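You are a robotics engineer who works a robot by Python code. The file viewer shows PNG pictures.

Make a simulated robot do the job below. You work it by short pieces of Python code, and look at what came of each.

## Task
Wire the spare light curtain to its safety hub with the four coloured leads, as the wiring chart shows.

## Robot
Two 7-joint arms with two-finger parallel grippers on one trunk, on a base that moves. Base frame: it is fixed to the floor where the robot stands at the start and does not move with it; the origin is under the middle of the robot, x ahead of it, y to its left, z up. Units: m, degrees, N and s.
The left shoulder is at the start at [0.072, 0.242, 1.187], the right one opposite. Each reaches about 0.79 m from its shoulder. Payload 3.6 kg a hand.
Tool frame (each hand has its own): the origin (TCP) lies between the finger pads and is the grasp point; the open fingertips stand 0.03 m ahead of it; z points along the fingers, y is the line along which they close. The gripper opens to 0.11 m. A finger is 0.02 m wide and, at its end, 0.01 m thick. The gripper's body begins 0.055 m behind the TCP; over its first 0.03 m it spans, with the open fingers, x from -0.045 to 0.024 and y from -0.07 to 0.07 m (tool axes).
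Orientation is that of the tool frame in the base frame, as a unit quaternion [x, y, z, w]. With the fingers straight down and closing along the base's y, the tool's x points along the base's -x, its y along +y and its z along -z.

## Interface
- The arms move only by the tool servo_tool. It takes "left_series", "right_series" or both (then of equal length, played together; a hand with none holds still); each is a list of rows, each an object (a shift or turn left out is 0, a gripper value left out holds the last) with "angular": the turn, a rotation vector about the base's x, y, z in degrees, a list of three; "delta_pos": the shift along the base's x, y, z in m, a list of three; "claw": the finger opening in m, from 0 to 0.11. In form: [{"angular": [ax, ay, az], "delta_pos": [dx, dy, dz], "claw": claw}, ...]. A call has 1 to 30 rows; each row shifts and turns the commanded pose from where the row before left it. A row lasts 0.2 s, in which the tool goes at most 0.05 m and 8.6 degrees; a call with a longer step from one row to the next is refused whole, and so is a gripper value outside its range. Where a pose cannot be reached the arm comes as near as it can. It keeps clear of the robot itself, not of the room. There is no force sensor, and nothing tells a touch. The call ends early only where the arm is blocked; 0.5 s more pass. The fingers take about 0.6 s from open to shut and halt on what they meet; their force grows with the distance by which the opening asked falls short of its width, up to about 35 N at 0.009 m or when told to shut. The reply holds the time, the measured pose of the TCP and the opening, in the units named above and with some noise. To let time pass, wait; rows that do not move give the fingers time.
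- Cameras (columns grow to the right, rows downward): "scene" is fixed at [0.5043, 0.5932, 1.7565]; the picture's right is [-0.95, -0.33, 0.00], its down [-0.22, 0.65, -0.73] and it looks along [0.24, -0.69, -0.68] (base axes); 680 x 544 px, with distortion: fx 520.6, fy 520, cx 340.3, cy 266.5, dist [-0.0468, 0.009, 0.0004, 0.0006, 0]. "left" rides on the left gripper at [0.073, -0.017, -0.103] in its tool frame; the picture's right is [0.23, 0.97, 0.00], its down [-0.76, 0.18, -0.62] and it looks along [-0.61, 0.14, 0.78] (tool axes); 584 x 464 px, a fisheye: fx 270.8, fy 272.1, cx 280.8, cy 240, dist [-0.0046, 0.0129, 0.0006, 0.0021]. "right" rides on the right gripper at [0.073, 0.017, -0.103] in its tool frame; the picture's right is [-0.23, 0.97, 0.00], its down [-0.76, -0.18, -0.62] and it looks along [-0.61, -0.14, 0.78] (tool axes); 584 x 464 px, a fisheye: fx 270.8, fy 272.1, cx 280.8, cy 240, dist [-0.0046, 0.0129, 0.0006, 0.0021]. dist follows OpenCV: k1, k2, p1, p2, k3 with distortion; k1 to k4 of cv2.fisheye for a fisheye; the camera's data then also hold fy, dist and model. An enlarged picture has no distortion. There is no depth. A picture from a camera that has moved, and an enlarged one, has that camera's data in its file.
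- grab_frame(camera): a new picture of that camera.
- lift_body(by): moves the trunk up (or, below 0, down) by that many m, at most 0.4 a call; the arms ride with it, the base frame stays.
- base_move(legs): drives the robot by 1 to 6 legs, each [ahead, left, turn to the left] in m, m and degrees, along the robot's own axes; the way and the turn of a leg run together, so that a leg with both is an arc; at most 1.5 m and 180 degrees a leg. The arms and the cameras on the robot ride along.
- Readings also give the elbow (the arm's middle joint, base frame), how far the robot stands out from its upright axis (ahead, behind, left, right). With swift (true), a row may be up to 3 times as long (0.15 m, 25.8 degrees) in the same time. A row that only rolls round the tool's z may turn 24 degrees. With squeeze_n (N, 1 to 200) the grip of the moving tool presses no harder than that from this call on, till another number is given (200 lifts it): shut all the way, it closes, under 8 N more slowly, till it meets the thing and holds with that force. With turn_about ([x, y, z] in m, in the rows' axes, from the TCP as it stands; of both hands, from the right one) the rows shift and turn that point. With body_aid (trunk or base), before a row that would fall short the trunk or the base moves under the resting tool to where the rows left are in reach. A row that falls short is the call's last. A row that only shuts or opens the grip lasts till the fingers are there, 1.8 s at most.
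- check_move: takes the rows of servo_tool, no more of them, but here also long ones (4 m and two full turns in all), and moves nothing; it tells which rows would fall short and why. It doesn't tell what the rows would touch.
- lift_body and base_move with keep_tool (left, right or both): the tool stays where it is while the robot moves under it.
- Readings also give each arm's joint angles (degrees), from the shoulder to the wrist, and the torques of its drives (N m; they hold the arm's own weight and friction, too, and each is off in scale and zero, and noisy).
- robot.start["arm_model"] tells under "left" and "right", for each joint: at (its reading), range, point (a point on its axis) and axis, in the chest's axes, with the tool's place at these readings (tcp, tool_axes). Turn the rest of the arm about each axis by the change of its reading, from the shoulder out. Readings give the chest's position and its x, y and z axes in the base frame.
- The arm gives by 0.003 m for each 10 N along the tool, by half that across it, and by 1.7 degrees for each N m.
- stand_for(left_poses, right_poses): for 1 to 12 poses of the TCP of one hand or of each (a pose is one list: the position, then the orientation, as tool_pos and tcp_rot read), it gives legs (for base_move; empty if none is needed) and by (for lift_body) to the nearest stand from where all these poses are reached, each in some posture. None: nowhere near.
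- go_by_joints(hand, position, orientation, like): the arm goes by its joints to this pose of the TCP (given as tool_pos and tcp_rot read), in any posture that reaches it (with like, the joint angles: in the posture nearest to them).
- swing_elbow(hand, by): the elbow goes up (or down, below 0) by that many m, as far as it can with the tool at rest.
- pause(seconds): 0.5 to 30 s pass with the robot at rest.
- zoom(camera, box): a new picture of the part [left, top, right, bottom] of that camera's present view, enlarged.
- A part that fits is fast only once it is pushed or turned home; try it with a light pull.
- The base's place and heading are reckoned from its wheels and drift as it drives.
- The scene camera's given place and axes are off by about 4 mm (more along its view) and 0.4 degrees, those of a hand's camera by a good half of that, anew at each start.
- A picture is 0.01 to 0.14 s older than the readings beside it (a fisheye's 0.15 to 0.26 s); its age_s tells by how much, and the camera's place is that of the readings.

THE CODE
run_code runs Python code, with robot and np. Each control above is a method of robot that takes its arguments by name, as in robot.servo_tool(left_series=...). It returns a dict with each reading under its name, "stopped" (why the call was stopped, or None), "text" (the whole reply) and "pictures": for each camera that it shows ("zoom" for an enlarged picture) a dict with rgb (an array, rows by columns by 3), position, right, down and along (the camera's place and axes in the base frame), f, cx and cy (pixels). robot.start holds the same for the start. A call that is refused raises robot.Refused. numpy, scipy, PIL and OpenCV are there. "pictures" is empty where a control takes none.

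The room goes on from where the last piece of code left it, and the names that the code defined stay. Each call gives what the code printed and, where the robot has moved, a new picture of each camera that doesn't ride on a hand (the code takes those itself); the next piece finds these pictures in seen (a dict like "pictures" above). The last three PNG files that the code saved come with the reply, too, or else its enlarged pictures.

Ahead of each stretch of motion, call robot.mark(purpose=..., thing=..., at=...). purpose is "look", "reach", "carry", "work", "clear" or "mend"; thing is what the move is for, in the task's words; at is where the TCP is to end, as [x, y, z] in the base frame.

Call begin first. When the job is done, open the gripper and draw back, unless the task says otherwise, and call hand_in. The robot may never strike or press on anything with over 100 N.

Request:
begin()

```text
The code runs in /workdir/runs/start0.
time_s: 0.0
left_tool_pos: [0.3988, 0.1039, 1.3491]
left_tcp_rot: [0.0, 1.0, 0.0, 0.0]
left_gripper_width: 0.1102
left_joint angles: [151.8, 21.2, -100.0, 79.3, -95.8, 139.5, -171.8]
left_joint torques: [11.69, 0.01, 5.16, -3.57, 0.03, -0.01, -0.09]
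left_elbow: [0.2548, 0.3287, 1.4225]
right_tool_pos: [0.3257, -0.2522, 1.2758]
right_tcp_rot: [0.001, 1.0, 0.0, 0.0]
right_gripper_width: 0.1102
right_joint angles: [147.4, 55.7, -91.6, 114.1, -106.0, 147.1, -172.5]
right_joint torques: [7.29, -4.05, 3.88, -3.23, 0.0, 0.03, 0.02]
right_elbow: [0.2052, -0.4844, 1.3383]
trunk travel left (down, up): [-0.303, 0.46]
robot x, y, heading: [-0.0025, -0.001, 0.0]
stands out: [0.452, 0.27, 0.398, 0.548]
chest position: [0.0533, 0.0002, 1.1898]
chest axes: [[0.9894, 0.0, -0.145], [0.0, 1.0, 0.0001], [0.145, -0.0001, 0.9894]]
at 0 s; pictures: scene
```

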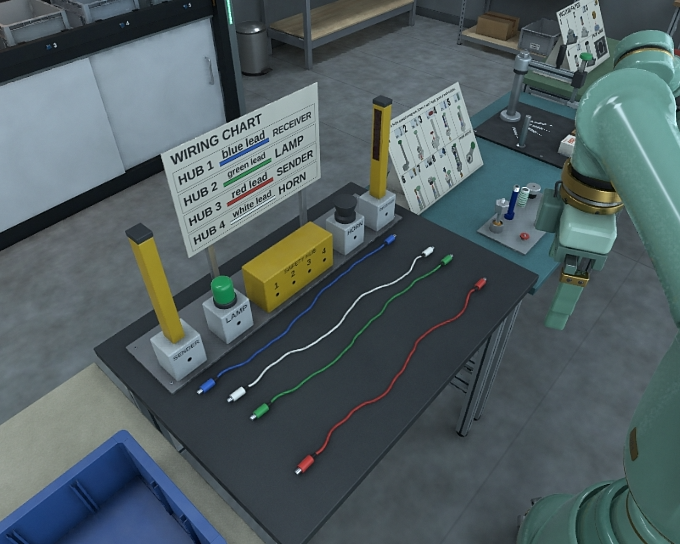

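```python
from PIL import Image
import json
print(robot.start.keys())
print(robot.start['arm_model'])
for k,v in robot.start['pictures'].items(): print(k,{a:b for a,b in v.items() if a!='rgb'})
z=robot.zoom(camera='scene',box=[150,70,340,260])
print(z['text'])
z=robot.zoom(camera='scene',box=[130,250,330,410])
z=robot.zoom(camera='scene',box=[240,170,420,320])
```

```text
dict_keys(['stopped', 'text', 'time_s', 'left_tool_pos', 'left_tcp_rot', 'left_gripper_width', 'left_joint angles', 'left_joint torques', 'left_elbow', 'right_tool_pos', 'right_tcp_rot', 'right_gripper_width', 'right_joint angles', 'right_joint torques', 'right_elbow', 'trunk travel left (down, up)', 'robot x, y, heading', 'stands out', 'chest position', 'chest axes', 'pictures', 'arm_model'])
{'left': {'at': [151.81, 21.21, -100.01, 79.27, -95.79, 139.47, -171.76], 'range': [[-66.0, 170.0], [-23.0, 147.0], [-147.0, 147.0], [2.0, 144.0], [-164.0, 164.0], [-164.0, 164.0], [-172.0, 172.0]], 'point': [[0.0194, 0.1738, 0.0002], [0.0194, 0.2418, 0.0002], [0.0606, 0.2757, 0.0771], [0.1661, 0.3279, 0.2634], [0.2136, 0.2664, 0.3208], [0.2915, 0.1029, 0.3954], [0.2995, 0.1029, 0.341]], 'axis': [[0.0, -1.0, 0.0001], [-0.8816, 0.0001, 0.472], [-0.44, -0.3618, -0.8219], [0.8385, 0.1619, -0.5202], [-0.3976, 0.8347, -0.3811], [0.0488, 0.8568, 0.5133], [-0.1455, -0.0006, 0.9894]], 'slides': [False, False, False, False, False, False, False], 'tcp': [0.3191, 0.103, 0.2074], 'tool_axes': [[-0.9894, -0.0013, -0.1455], [-0.0014, 1.0, 0.0004], [0.1455, 0.0006, -0.9894]]}, 'right': {'at': [147.4, 55.68, -91.6, 114.06, -105.99, 147.06, -172.45], 'range': [[-66.0, 170.0], [-23.0, 147.0], [-147.0, 147.0], [2.0, 144.0], [-164.0, 164.0], [-164.0, 164.0], [-172.0, 172.0]], 'point': [[0.0194, -0.1736, 0.0002], [0.0194, -0.2416, 0.0002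], [0.0478, -0.3189, 0.0447], [0.1278, -0.4828, 0.1683], [0.1694, -0.4197, 0.2285], [0.2289, -0.2529, 0.3123], [0.2368, -0.2529, 0.2579]], 'axis': [[0.0, -1.0, 0.0001], [0.8427, -0.0001, -0.5384], [0.3035, -0.8259, 0.4752], [-0.83, 0.0158, 0.5576], [0.3036, 0.8513, 0.4278], [-0.0396, 0.8585, -0.5112], [0.1451, 0.0001, -0.9894]], 'slides': [False, False, False, False, False, False, False], 'tcp': [0.2564, -0.2529, 0.1243], 'tool_axes': [[-0.9894, 0.0004, -0.1451], [0.0003, 1.0, 0.0002], [0.1451, 0.0001, -0.9894]]}}
scene {'position': array([0.5043, 0.5932, 1.7565]), 'right': array([-0.9451, -0.3267,  0.    ]), 'down': array([-0.2236,  0.6469, -0.729 ]), 'along': array([ 0.2382, -0.689 , -0.6845]), 'f': 520.6, 'cx': 340.3, 'cy': 266.5, 'fy': 520.0, 'dist': array([-0.0468,  0.009 ,  0.0004,  0.0006,  0.    ]), 'model': 'radial', 'age_s': 0.09}
right {'position': array([ 0.252 , -0.2363,  1.3787]), 'right': array([ 2.284e-01,  9.736e-01, -1.000e-04]), 'down': array([ 0.7613, -0.1785,  0.6234]), 'along': array([ 0.607 , -0.1424, -0.7819]), 'f': 270.8, 'cx': 280.8, 'cy': 240.0, 'fy': 272.1, 'dist': array([-0.0046,  0.0129,  0.0006,  0.0021]), 'model': 'fisheye', 'age_s': 0.174}
left {'position': array([0.3241, 0.0851, 1.4519]), 'right': array([-0.2288,  0.9735,  0.002 ]), 'down': array([0.7615, 0.1778, 0.6232]), 'along': array([ 0.6064,  0.1441, -0.782 ]), 'f': 270.8, 'cx': 280.8, 'cy': 240.0, 'fy': 272.1, 'dist': array([-0.0046,  0.0129,  0.0006,  0.0021]), 'model': 'fisheye', 'age_s': 0.158}
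2.83 times; it has an f, cx and cy of its own
at 0 s; pictures: 002_zoom.png, 003_zoom.png, 004_zoom.png
```

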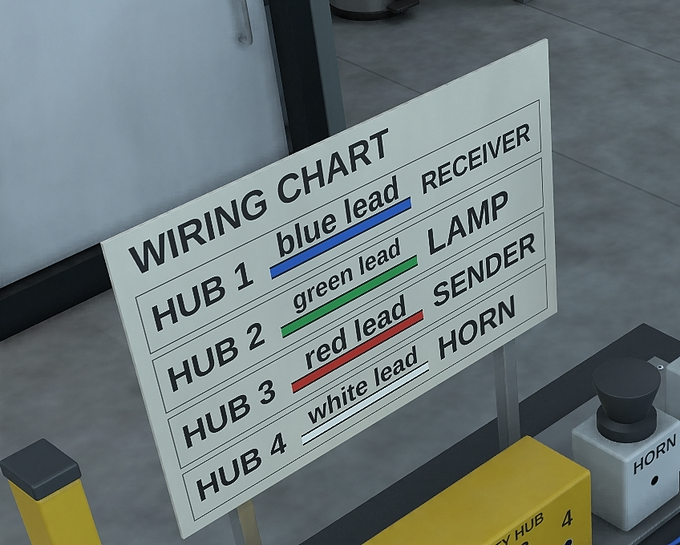

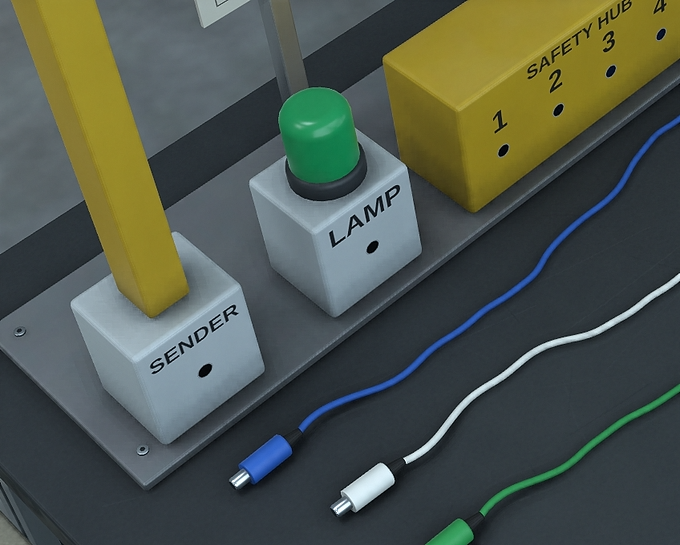

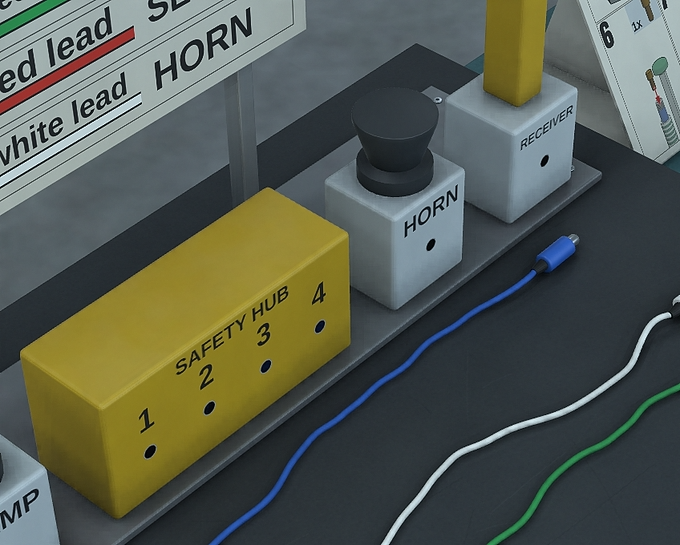

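```python
import cv2, os
def save(p,name):
    Image.fromarray(p['rgb']).save(name)
L0=robot.grab_frame(camera='left')['pictures']['left']
R0=robot.grab_frame(camera='right')['pictures']['right']
S0=robot.grab_frame(camera='scene')['pictures']['scene']
for n,p in (('L0',L0),('R0',R0)):
    Image.fromarray(p['rgb']).resize((1168,928),Image.LANCZOS).save(n+'.png')
    print({a:b for a,b in p.items() if a!='rgb'})
```

```text
{'position': array([0.3241, 0.0851, 1.4519]), 'right': array([-0.2288,  0.9735,  0.002 ]), 'down': array([0.7615, 0.1778, 0.6232]), 'along': array([ 0.6064,  0.1441, -0.782 ]), 'f': 270.8, 'cx': 280.8, 'cy': 240.0, 'fy': 272.1, 'dist': array([-0.0046,  0.0129,  0.0006,  0.0021]), 'model': 'fisheye', 'age_s': 0.158}
{'position': array([ 0.252 , -0.2363,  1.3787]), 'right': array([ 2.284e-01,  9.736e-01, -1.000e-04]), 'down': array([ 0.7613, -0.1785,  0.6234]), 'along': array([ 0.607 , -0.1424, -0.7819]), 'f': 270.8, 'cx': 280.8, 'cy': 240.0, 'fy': 272.1, 'dist': array([-0.0046,  0.0129,  0.0006,  0.0021]), 'model': 'fisheye', 'age_s': 0.174}
at 0 s; pictures: L0.png, R0.png
```

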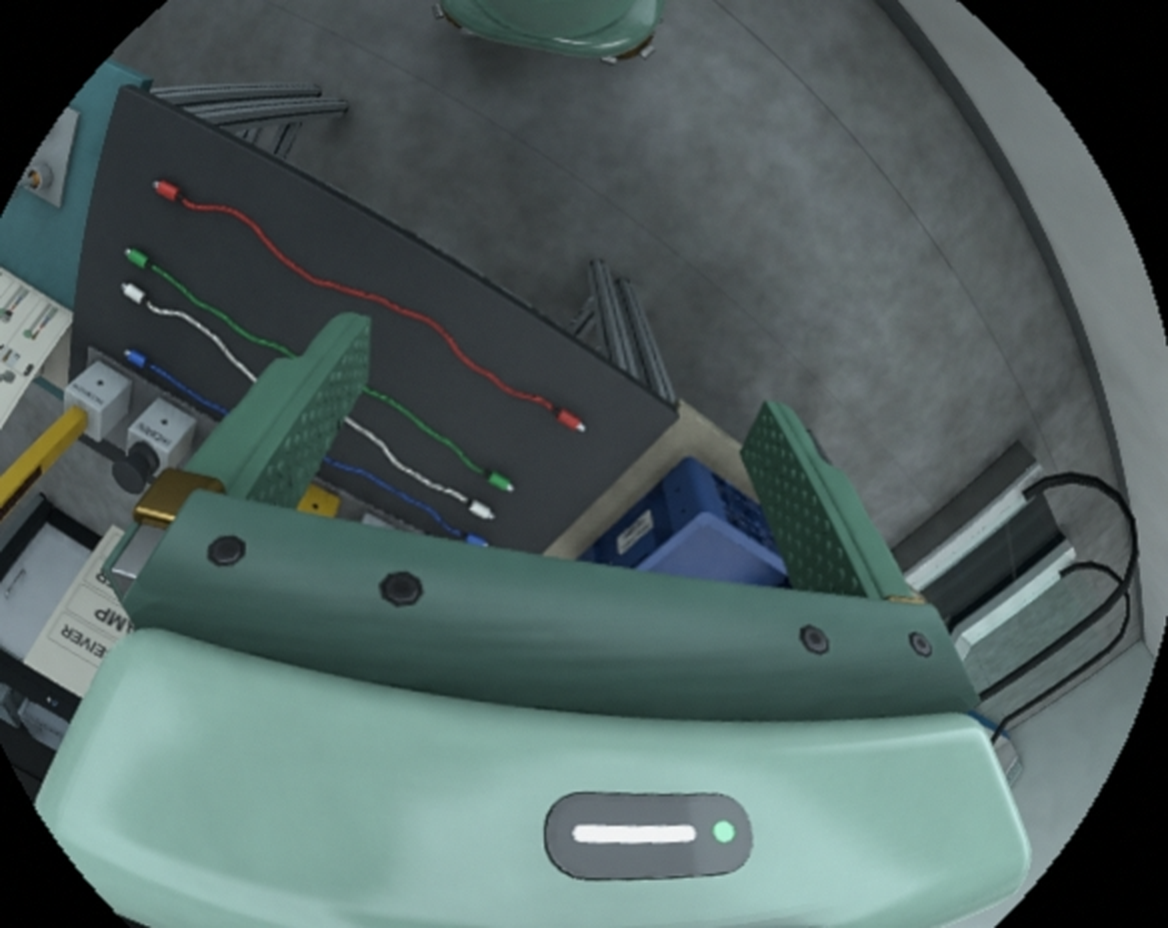

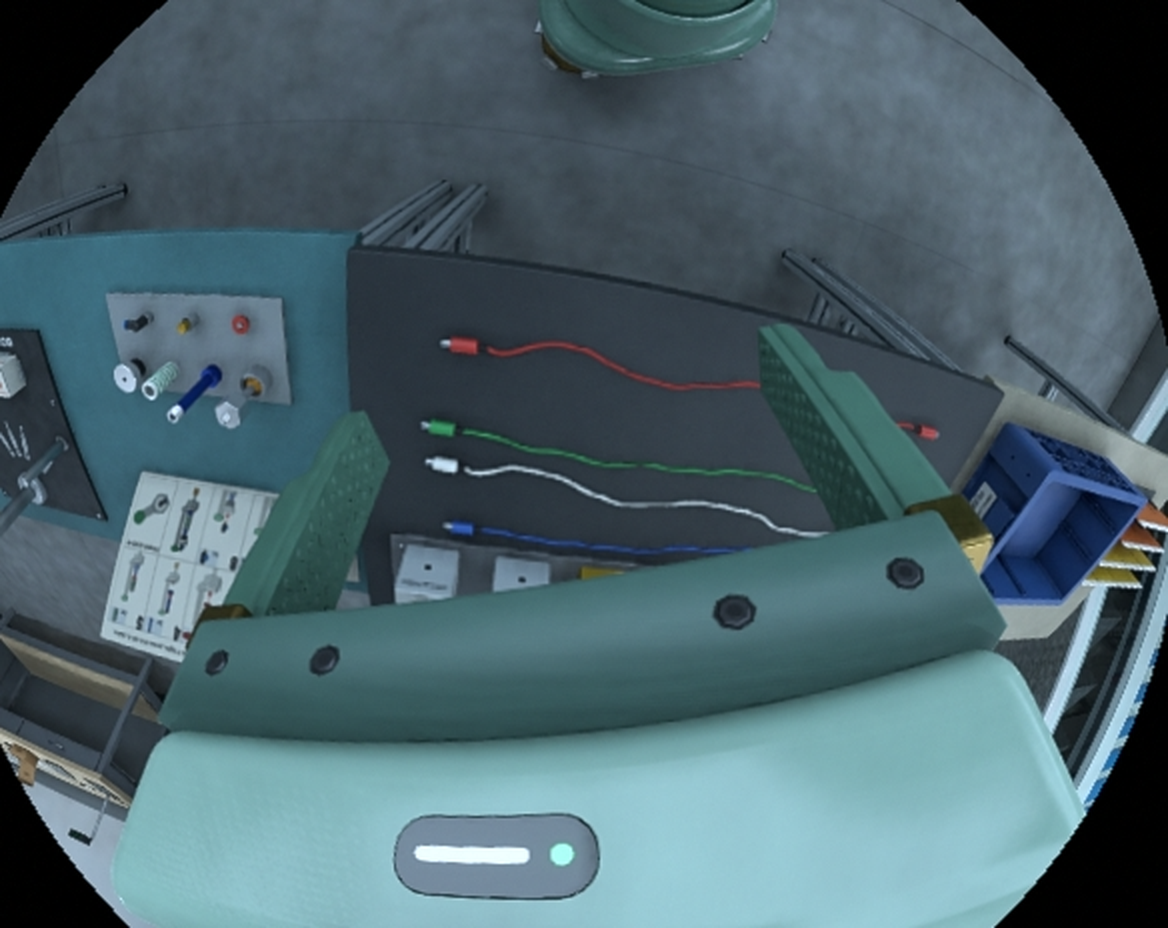

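```python
from scipy.spatial.transform import Rotation as Rot
from scipy.optimize import least_squares
def ray(p,uv):
    u,v=uv
    K=np.array([[p['f'],0,p['cx']],[0,p.get('fy',p['f']),p['cy']],[0,0,1.]])
    m=p.get('model',None)
    pt=np.array([[[u,v]]],float)
    if m=='fisheye':
        x=(u-p['cx'])/p['f']; y=(v-p['cy'])/p['fy']
        td=np.hypot(x,y); k=p['dist']; t=td
        for i in range(20):
            t=td/(1+k[0]*t**2+k[1]*t**4+k[2]*t**6+k[3]*t**8)
        d=np.array([np.sin(t)*x/max(td,1e-12),np.sin(t)*y/max(td,1e-12),np.cos(t)])
    elif m=='radial':
        q=cv2.undistortPoints(pt,K,np.array(p['dist']))[0,0]; d=np.array([q[0],q[1],1])
    else:
        d=np.array([(u-p['cx'])/p['f'],(v-p['cy'])/p.get('fy',p['f']),1])
    w=d[0]*np.array(p['right'])+d[1]*np.array(p['down'])+d[2]*np.array(p['along'])
    return np.array(p['position'],float),w/np.linalg.norm(w)
def proj(p,X):
    d=np.array(X,float)-p['position']
    c=np.array([d@p['right'],d@p['down'],d@p['along']])
    m=p.get('model',None); fy=p.get('fy',p['f'])
    if m=='fisheye':
        r=np.hypot(c[0],c[1]); t=np.arctan2(r,c[2]); k=p['dist']
        td=t*(1+k[0]*t**2+k[1]*t**4+k[2]*t**6+k[3]*t**8)
        return np.array([p['cx']+p['f']*td*c[0]/r,p['cy']+fy*td*c[1]/r])
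    x,y=c[0]/c[2],c[1]/c[2]
    if m=='radial':
        k1,k2,p1,p2,k3=p['dist']; r2=x*x+y*y; s=1+k1*r2+k2*r2*r2+k3*r2**3
        x,y=x*s+2*p1*x*y+p2*(r2+2*x*x), y*s+p1*(r2+2*y*y)+2*p2*x*y
    return np.array([p['cx']+p['f']*x,p['cy']+fy*y])
def tri(obs):
    A=np.zeros((3,3));b=np.zeros(3)
    rs=[ray(p,uv) for p,uv in obs]
    for o,d in rs:
        M=np.eye(3)-np.outer(d,d);A+=M;b+=M@o
    X=np.linalg.solve(A,b)
    return X,[round(float(np.linalg.norm(np.cross(X-o,d)))*1000,1) for o,d in rs]
def onz(p,uv,z):
    o,d=ray(p,uv); return o+d*(z-o[2])/d[2]
def zoom(cam,box,name=None):
    p=robot.zoom(camera=cam,box=[int(round(b)) for b in box])['pictures']['zoom']
    if name: save(p,name)
    return p
np.set_printoptions(precision=4,suppress=True)
ZS1=zoom('scene',[380,215,500,311],'a.png')
ZR1=zoom('right',[180,160,300,310],'b.png')
ZL1=zoom('left',[20,80,130,230],'c.png')
for p in (ZS1,ZR1,ZL1): print({a:b for a,b in p.items() if a!='rgb'},p['rgb'].shape)
```

```text
{'position': array([0.5043, 0.5932, 1.7565]), 'right': array([-0.9451, -0.3267,  0.    ]), 'down': array([-0.2236,  0.6469, -0.729 ]), 'along': array([ 0.2382, -0.689 , -0.6845]), 'f': 2934.5, 'cx': -224.1, 'cy': 292.5, 'age_s': 0.09} (545, 680, 3)
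{'position': array([ 0.252 , -0.2363,  1.3787]), 'right': array([ 0.2284,  0.9736, -0.0001]), 'down': array([ 0.7613, -0.1785,  0.6234]), 'along': array([ 0.607 , -0.1424, -0.7819]), 'f': 981.6, 'cx': 453.9, 'cy': 312.3, 'age_s': 0.174} (584, 584, 3)
{'position': array([0.3241, 0.0851, 1.4519]), 'right': array([-0.2288,  0.9735,  0.002 ]), 'down': array([0.7615, 0.1778, 0.6232]), 'along': array([ 0.6064,  0.1441, -0.782 ]), 'f': 539.4, 'cx': 919.8, 'cy': 583.8, 'age_s': 0.158} (584, 584, 3)
at 0 s; pictures: a.png, b.png, c.png
```

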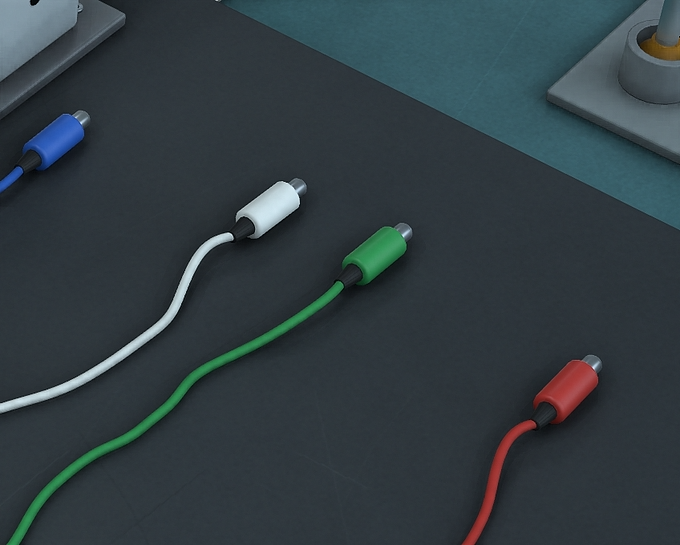

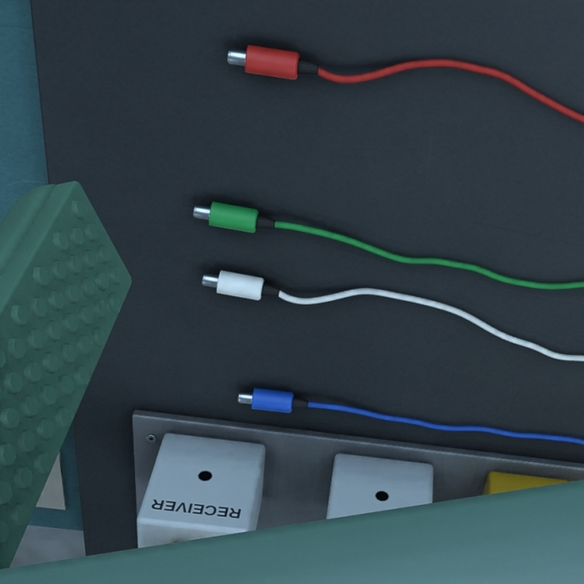

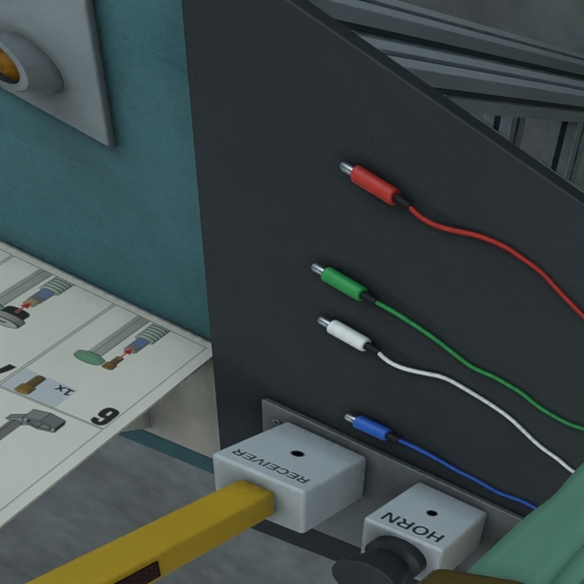

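```python
obs={'red':[(ZS1,(567,391)),(ZR1,(272,62)),(ZL1,(375,185))],
'green':[(ZS1,(375,255)),(ZR1,(233,217)),(ZL1,(344,283))],
'white':[(ZS1,(268,209)),(ZR1,(240,285)),(ZL1,(348,335))],
'blue':[(ZS1,(54,141)),(ZR1,(272,400)),(ZL1,(372,428))]}
for k,o in obs.items(): print(k,*tri(o))
ZS2=zoom('scene',[180,360,330,480],'a.png')
ZL2=zoom('left',[215,190,305,280],'b.png')
ZS3=zoom('scene',[315,180,415,260],'c.png')
```

```text
red [ 0.4684 -0.4015  0.8242] [4.3, 2.6, 6.5]
green [ 0.5672 -0.4651  0.8226] [3.9, 3.1, 6.7]
white [ 0.6221 -0.4812  0.8227] [3.7, 3.2, 6.6]
blue [ 0.7332 -0.4969  0.8225] [3.1, 3.1, 5.8]
at 0 s; pictures: a.png, b.png, c.png
```

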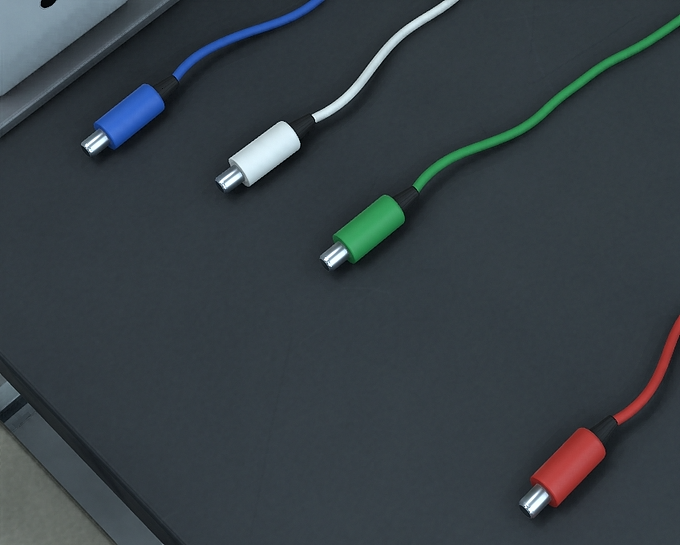

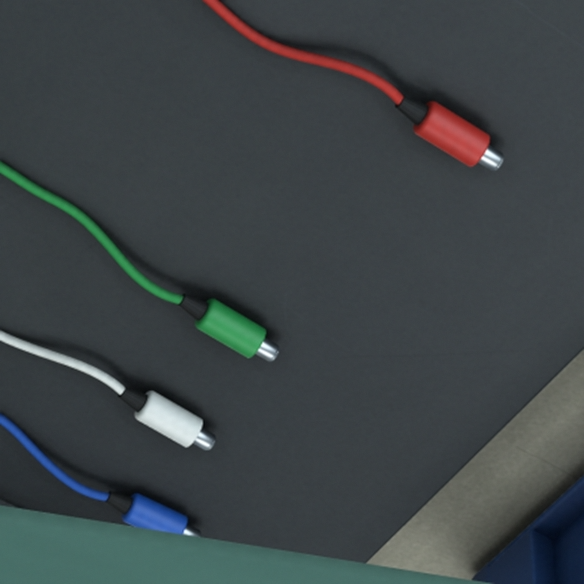

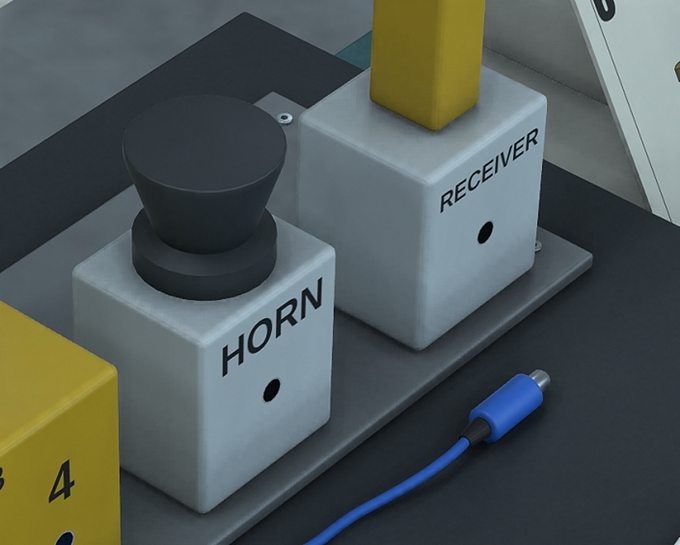

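```python
obs2={'red':[(ZS2,(568,467)),(ZL2,(452,134))],
'green':[(ZS2,(368,229)),(ZL2,(231,328))],
'white':[(ZS2,(264,153)),(ZL2,(170,420))],
'blue':[(ZS2,(129,116)),(ZL2,(156,517))]}
for k,o in obs2.items(): print(k,*tri(o))
print('recv',*tri([(ZS3,(485,232)),(ZR1,(205,475)),(ZL1,(297,453))]))
print('horn',*tri([(ZS3,(271,390)),(ZR1,(382,495)),(ZL1,(431,513))]))
ZS4=zoom('scene',[235,215,345,315],'a.png')
ZS5=zoom('scene',[140,280,260,400],'b.png')
ZR2=zoom('right',[420,180,520,270],'c.png')
```

```text
red [0.7126 0.186  0.8187] [3.0, 3.0]
green [0.8423 0.1098 0.8168] [2.2, 2.2]
white [0.9056 0.0897 0.8181] [1.8, 1.8]
blue [0.9762 0.0918 0.8167] [2.0, 2.0]
recv [ 0.7608 -0.5552  0.8635] [3.4, 3.4, 6.1]
horn [ 0.8133 -0.4283  0.8646] [3.1, 3.3, 5.8]
at 0 s; pictures: a.png, b.png, c.png
```

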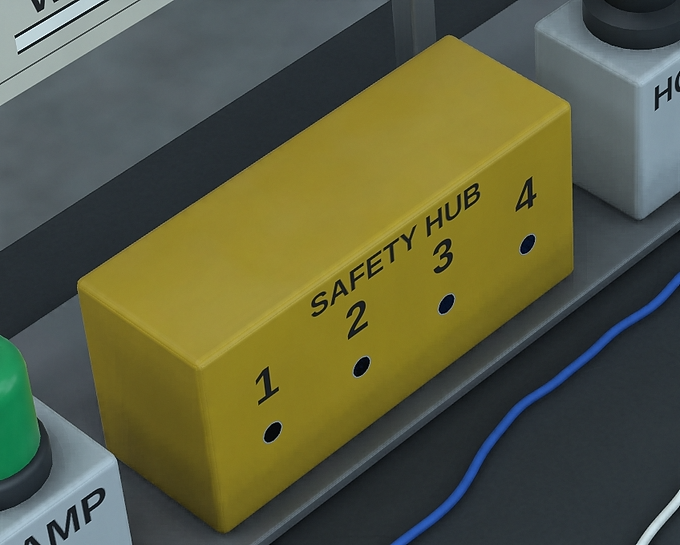

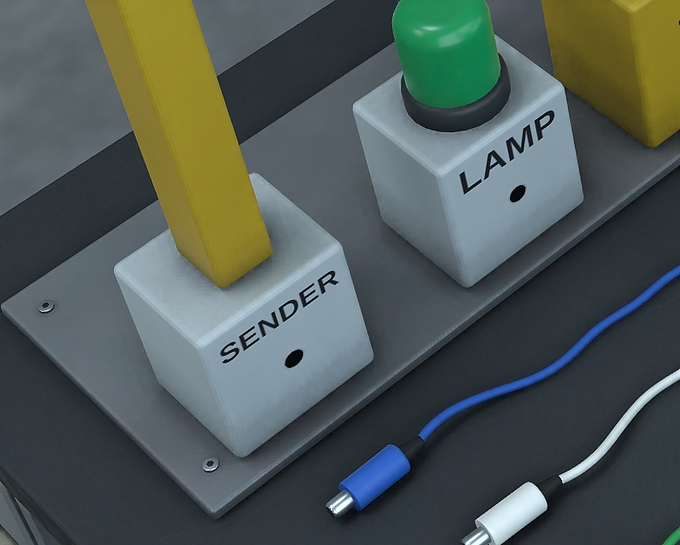

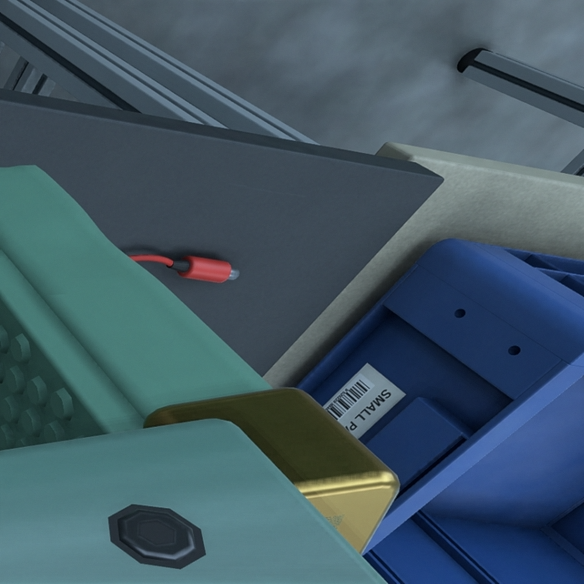

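```python
def adj(p,dp,dr):
    q=dict(p); Rm=Rot.from_rotvec(dr).as_matrix()
    q['position']=p['position']+dp
    for k in ('right','down','along'): q[k]=Rm@p[k]
    return q
def camid(p):
    return {0.5043:0,0.3241:1,0.252:2}[round(float(p['position'][0]),4)]
pts=[o for o in obs.values()]+[obs2['red']+[(ZR2,(209,270))]]+[obs2[k] for k in ('green','white','blue')]
pts+=[[(ZS3,(485,232)),(ZR1,(205,475)),(ZL1,(297,453))],[(ZS3,(271,390)),(ZR1,(382,495)),(ZL1,(431,513))],
      [(ZS3,(592,254)),(ZR1,(133,413)),(ZL1,(262,400))]]
X0=np.array([tri(o)[0] for o in pts])
def res(x):
    c=x[:18].reshape(3,6); X=x[18:].reshape(-1,3); r=[]
    for o,P in zip(pts,X):
        for p,uv in o:
            i=camid(p); oo,d=ray(adj(p,c[i,:3],c[i,3:]),uv)
            r+=list(np.cross(P-oo,d)/0.0005)
    for i,(sp,sr) in enumerate([(0.003,0.3),(0.0017,0.2),(0.0017,0.2)]):
        r+=list(c[i,:3]/sp)+list(c[i,3:]/np.radians(sr))
    r+=list((X[:8,2]-X[:8,2].mean())/0.0003)
    r.append((X[8,2]-X[9,2])/0.0003)
    return np.array(r)
s=least_squares(res,np.r_[np.zeros(18),X0.ravel()],x_scale=0.001)
C=s.x[:18].reshape(3,6); XX=s.x[18:].reshape(-1,3)
print(C[:,:3]*1000,np.degrees(C[:,3:]),XX,s.cost,sep='\n')
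def SC(p): return adj(p,C[0,:3],C[0,3:])
zs=XX[8:10,2].mean(); zp=XX[:8,2].mean()
sock={'recv':onz(SC(ZS3),(485,232),zs),'horn':onz(SC(ZS3),(271,390),zs),'h4':onz(SC(ZS4),(528,245),zs),'h3':onz(SC(ZS4),(446.5,304),zs),'h2':onz(SC(ZS4),(362,366.5),zs),'h1':onz(SC(ZS4),(273,432),zs),'lamp':onz(SC(ZS5),(517.5,193),zs),'send':onz(SC(ZS5),(294,358),zs)}
d=sock['send']-sock['recv']; yaw=np.degrees(np.arctan2(-d[0],d[1])); print('yaw',yaw)
RT=Rot.from_euler('z',yaw,degrees=True).as_matrix()
for k,v in sock.items(): print(k,v,RT.T@v)
for P in XX[:8]: print(RT.T@P)
zt=zp-0.009
for uv in [(94,348),(309,543),(538,274),(352,182)]: print('table',RT.T@onz(SC(S0),uv,zt))
# plug dims
a=onz(SC(ZS2),(527,510),zp);b=onz(SC(ZS2),(545,491),zp);c=onz(SC(ZS2),(593,441),zp);e=onz(SC(ZS2),(614,420),zp)
print(RT.T@a,RT.T@b,RT.T@c,RT.T@e)
```

```text
[[-3.3143  0.2357  0.9236]
 [ 2.4597 -0.6416  0.8645]
 [-1.3955  0.5659 -1.161 ]]
[[-0.1882  0.0856 -0.1863]
 [ 0.0688 -0.1138  0.0025]
 [-0.2531  0.0654  0.0645]]
[[ 0.4649 -0.3988  0.8319]
 [ 0.5621 -0.4607  0.8319]
 [ 0.6165 -0.4767  0.8319]
 [ 0.7262 -0.4922  0.8319]
 [ 0.7064  0.1856  0.832 ]
 [ 0.8331  0.1107  0.8319]
 [ 0.896   0.0906  0.832 ]
 [ 0.9647  0.0929  0.8319]
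 [ 0.7534 -0.5495  0.8725]
 [ 0.8059 -0.4248  0.8725]
 [ 0.7183 -0.6044  0.8296]]
11.81012049909255
yaw -22.714399540077363
recv [ 0.7534 -0.5494  0.8725] [ 0.9071 -0.2159  0.8725]
horn [ 0.8058 -0.4241  0.8725] [ 0.907  -0.0801  0.8725]
h4 [ 0.8512 -0.3136  0.8725] [0.9063 0.0394 0.8725]
h3 [ 0.8725 -0.2642  0.8725] [0.9068 0.0932 0.8725]
h2 [ 0.8932 -0.2144  0.8725] [0.9067 0.1471 0.8725]
h1 [ 0.9142 -0.1646  0.8725] [0.9068 0.2012 0.8725]
lamp [ 0.9604 -0.0549  0.8725] [0.9072 0.3202 0.8725]
send [1.0124 0.0694 0.8725] [0.9071 0.455  0.8725]
[ 0.5828 -0.1884  0.8319]
[ 0.6964 -0.2079  0.8319]
[ 0.7527 -0.2017  0.8319]
[ 0.8599 -0.1736  0.8319]
[0.5799 0.444  0.832 ]
[0.7257 0.4238 0.8319]
[0.7915 0.4295 0.832 ]
[0.854  0.4582 0.8319]
table [1.1329 0.5667 0.8229]
table [0.4804 0.5386 0.8229]
table [ 0.4918 -0.3309  0.8229]
table [ 1.1301 -0.3293  0.8229]
[0.5799 0.4682 0.8319] [0.5801 0.4575 0.8319] [0.5803 0.4288 0.8319] [0.5801 0.4162 0.8319]
at 0 s; pictures: none, as the robot has not moved
```

```python
def onx(p,uv,xp):
    o,d=ray(p,uv); n=RT[:,0]; return RT.T@(o+d*(xp-o@n)/(d@n))
def onzT(p,uv,z): return RT.T@onz(p,uv,z)
print('sender face',[onx(SC(ZS5),uv,0.907) for uv in [(199,351),(341,243),(374,358),(243,458)]])
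print('lamp face',[onx(SC(ZS5),uv,0.907) for uv in [(439,175),(565,87),(584,203),(470,288)]])
print('hub face',[onx(SC(ZS4),uv,0.907) for uv in [(197,366),(571,104),(574,272),(229,533)]])
print('recv face',[onx(SC(ZS3),uv,0.907) for uv in [(428,182),(548,98),(535,268),(420,351)]])
print('horn face',[onx(SC(ZS3),uv,0.907) for uv in [(200,344),(336,250),(330,420),(204,515)]])
ZG=zoom('scene',[510,170,660,340],'a.png')
ZG2=zoom('left',[60,130,260,300],'b.png')
ZG3=zoom('right',[340,130,520,290],'c.png')
```

```text
sender face [array([0.907 , 0.4953, 0.9179]), array([0.907 , 0.4171, 0.9216]), array([0.907 , 0.417 , 0.8347]), array([0.907 , 0.4932, 0.8339])]
lamp face [array([0.907 , 0.3604, 0.9204]), array([0.907 , 0.2822, 0.919 ]), array([0.907 , 0.2826, 0.8322]), array([0.907 , 0.3578, 0.833 ])]
hub face [array([0.907 , 0.2365, 0.9388]), array([0.907 , 0.0081, 0.9376]), array([0.907 , 0.0072, 0.8327]), array([0.907 , 0.2317, 0.8325])]
recv face [array([ 0.907 , -0.1742,  0.921 ]), array([ 0.907 , -0.2527,  0.92  ]), array([ 0.907 , -0.2546,  0.8315]), array([ 0.907 , -0.1762,  0.8337])]
horn face [array([ 0.907 , -0.0374,  0.9214]), array([ 0.907 , -0.1173,  0.9198]), array([ 0.907 , -0.1181,  0.8331]), array([ 0.907 , -0.0409,  0.8332])]
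at 0 s; pictures: a.png, b.png, c.png
```

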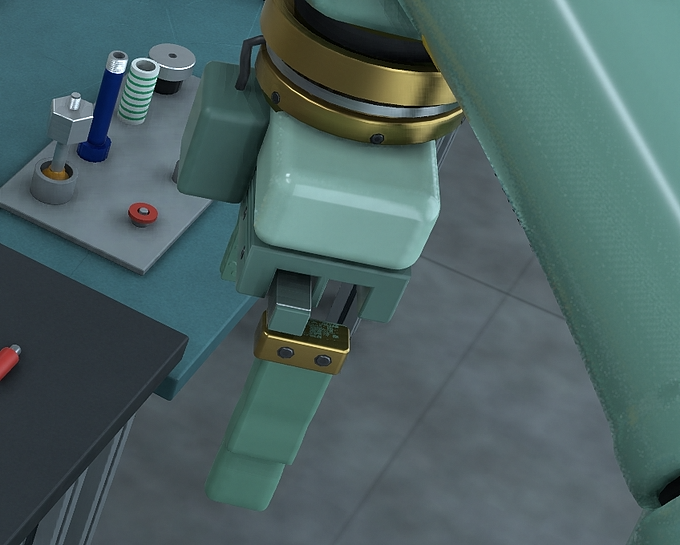

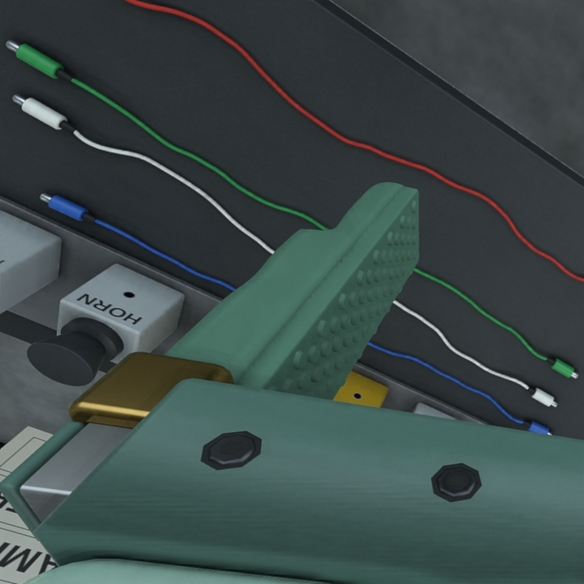

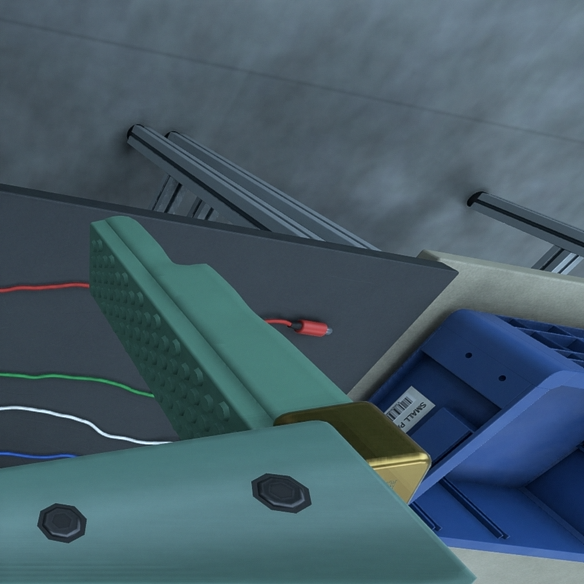

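```python
st=robot.start
def pose(r,h):
    return np.array(r[h+'_tool_pos']),Rot.from_quat(r[h+'_tcp_rot']).as_matrix()
def drawbox(img,p,P,Rm,xr,yr,zr,col):
    cs=[np.array([x,y,z]) for x in xr for y in yr for z in zr]
    for i in range(8):
        for j in range(i+1,8):
            if bin(i^j).count('1')==1:
                pl=[proj(p,P+Rm@(cs[i]*(1-t)+cs[j]*t)) for t in np.linspace(0,1,8)]
                cv2.polylines(img,[np.round(np.array(pl)*16).astype(np.int32)],False,col,1,cv2.LINE_AA,4)
P,Rm=pose(st,'left')
img=ZG['rgb'].copy(); q=SC(ZG)
drawbox(img,q,P,Rm,(-0.045,0.024),(-0.07,0.07),(-0.085,-0.055),(255,0,0))
drawbox(img,q,P,Rm,(-0.01,0.01),(0.055,0.065),(-0.055,0.03),(255,255,0))
drawbox(img,q,P,Rm,(-0.01,0.01),(-0.065,-0.055),(-0.055,0.03),(0,255,255))
drawbox(img,q,P,Rm,(0.068,0.078),(-0.022,-0.012),(-0.108,-0.098),(255,0,255))
Image.fromarray(img).resize((1360,1090)).save('a.png')
img=ZG2['rgb'].copy()
drawbox(img,ZG2,P,Rm,(-0.01,0.01),(-0.065,-0.055),(-0.055,0.03),(255,0,0))
Image.fromarray(img).resize((1168,1168)).save('b.png')
P,Rm=pose(st,'right')
img=ZG3['rgb'].copy()
drawbox(img,ZG3,P,Rm,(-0.01,0.01),(0.055,0.065),(-0.055,0.03),(255,0,0))
Image.fromarray(img).resize((1168,1168)).save('c.png')
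```

```text
at 0 s; pictures: a.png, b.png, c.png
```

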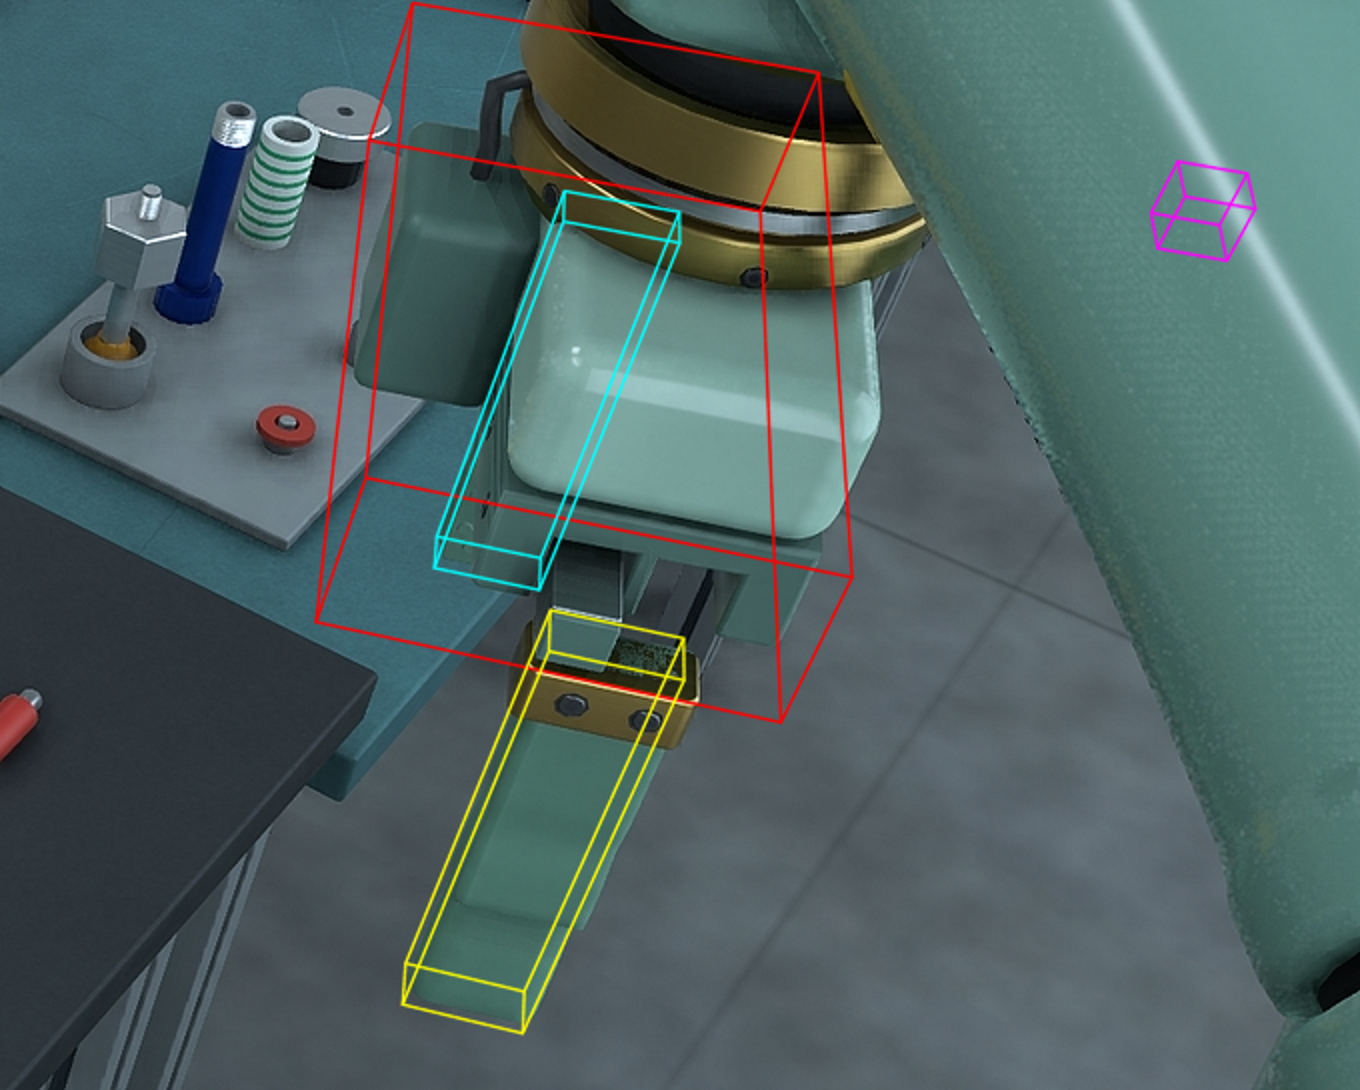

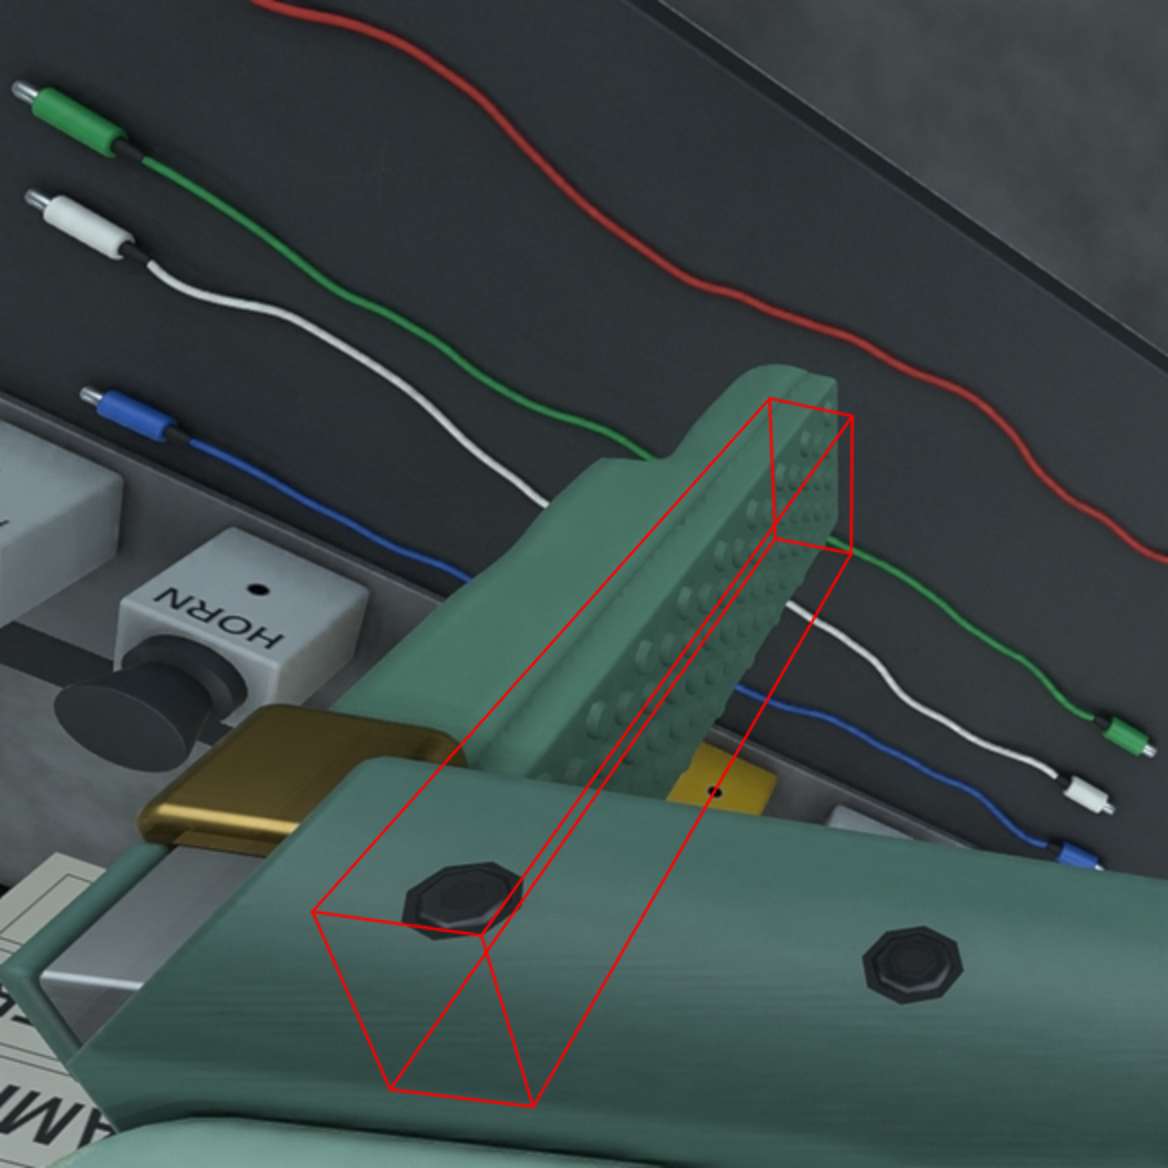

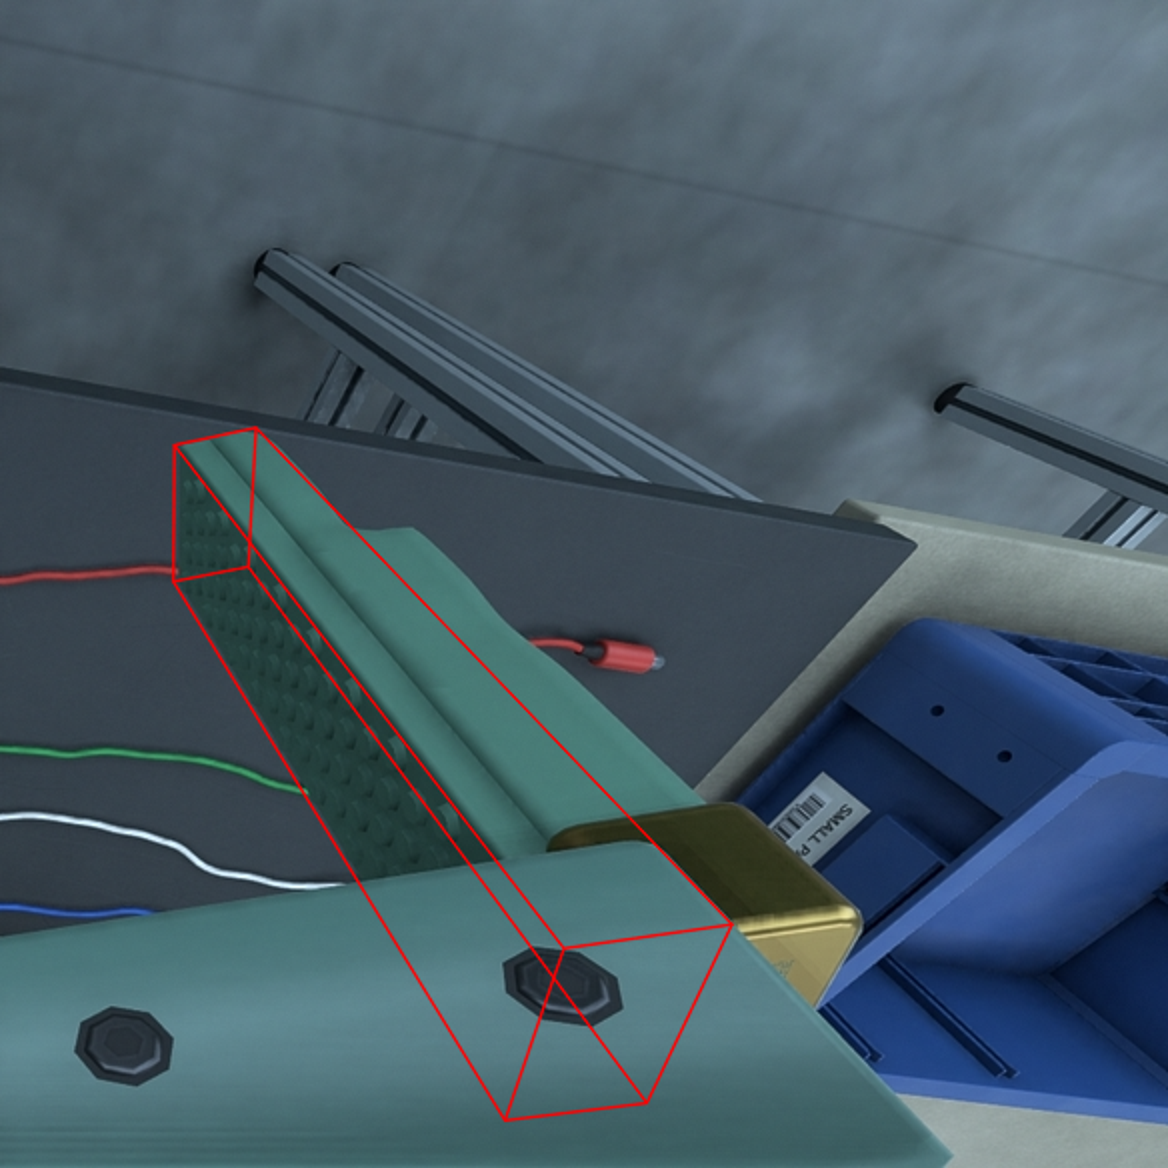

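```python
AM=st['arm_model']
def fk(h,q,full=False):
    m=AM[h]; Rm=np.eye(3); t=np.zeros(3); pts=[];axs=[]
    for i in range(7):
        a=np.array(m['axis'][i]);a/=np.linalg.norm(a); p=np.array(m['point'][i])
        pts.append(Rm@p+t);axs.append(Rm@a)
        Ri=Rot.from_rotvec(a*np.radians(q[i]-m['at'][i])).as_matrix()
        t=Rm@(p-Ri@p)+t; Rm=Rm@Ri
    P=Rm@np.array(m['tcp'])+t; Q=Rm@np.array(m['tool_axes']).T
    return (P,Q,np.array(pts),np.array(axs)) if full else (P,Q)
def chest(r): return np.array(r['chest position']),np.array(r['chest axes']).T
cp,cR=chest(st)
for h in ('left','right'):
    P,Q=fk(h,st[h+'_joint angles']); print(cp+cR@P,st[h+'_tool_pos']); print(cR@Q)
R0_=np.diag([-1.,1,-1])
def Rz(a): return Rot.from_euler('z',a,degrees=True).as_matrix()
def Ry(a): return Rot.from_euler('y',a,degrees=True).as_matrix()
def Rx(a): return Rot.from_euler('x',a,degrees=True).as_matrix()
def ori(yw,pitch=20,roll=0):  # plug heading yw in the table frame
    return RT@Rz(yw)@Rx(roll)@Ry(-pitch)@R0_
def pl(Pp,Q,dep=0.022): return list(RT@np.array(Pp)-Q[:,2]*dep)+list(Rot.from_matrix(Q).as_quat())
print(ori(0))
plugT={'rR':RT.T@XX[0],'gR':RT.T@XX[1],'wR':RT.T@XX[2],'bR':RT.T@XX[3],'rL':RT.T@XX[4],'gL':RT.T@XX[5],'wL':RT.T@XX[6],'bL':RT.T@XX[7]}
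sockT={k:RT.T@v for k,v in sock.items()}
LP=[pl(plugT[k],ori(90,20,-10 if k=='bL' else 0)) for k in ('rL','gL','wL','bL')]+[pl(sockT[k]-[0.015,0,0],ori(0)) for k in ('h1','h4','lamp','send')]
RP=[pl(plugT[k],ori(-90,20,10 if k=='bR' else 0)) for k in ('rR','gR','wR','bR')]+[pl(sockT[k]-[0.015,0,0],ori(0)) for k in ('recv','horn','h2','h3')]
print(RT.T@ori(90,20,-10),RT.T@ori(-90,20,10))
r=robot.stand_for(left_poses=[[float(x) for x in p] for p in LP],right_poses=[[float(x) for x in p] for p in RP]); print(r)
```

```text
[0.3989 0.1031 1.3486] [0.3988, 0.1039, 1.3491]
[[-1.     -0.0004 -0.    ]
 [-0.0003  1.      0.0013]
 [ 0.      0.0013 -1.    ]]
[ 0.3248 -0.2528  1.2755] [0.3257, -0.2522, 1.2758]
[[-1.     -0.0004 -0.0004]
 [-0.0003  1.     -0.0002]
 [ 0.0004 -0.0001 -1.    ]]
[[-0.8668  0.3861  0.3155]
 [ 0.3629  0.9224 -0.1321]
 [-0.342   0.     -0.9397]]
[[ 0.0594 -0.9848  0.1632]
 [-0.9397  0.      0.342 ]
 [-0.3368 -0.1736 -0.9254]] [[ 0.0594  0.9848  0.1632]
 [ 0.9397  0.     -0.342 ]
 [-0.3368  0.1736 -0.9254]]
{'stopped': None, 'text': 'legs: [[0.3, -0.15, 0.0], [0.0, 0.0, -15.0]]\nby: 0.0', 'legs': [[0.3, -0.15, 0.0], [0.0, 0.0, -15.0]], 'by': 0.0, 'pictures': {}}
at 0 s; pictures: scene
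```

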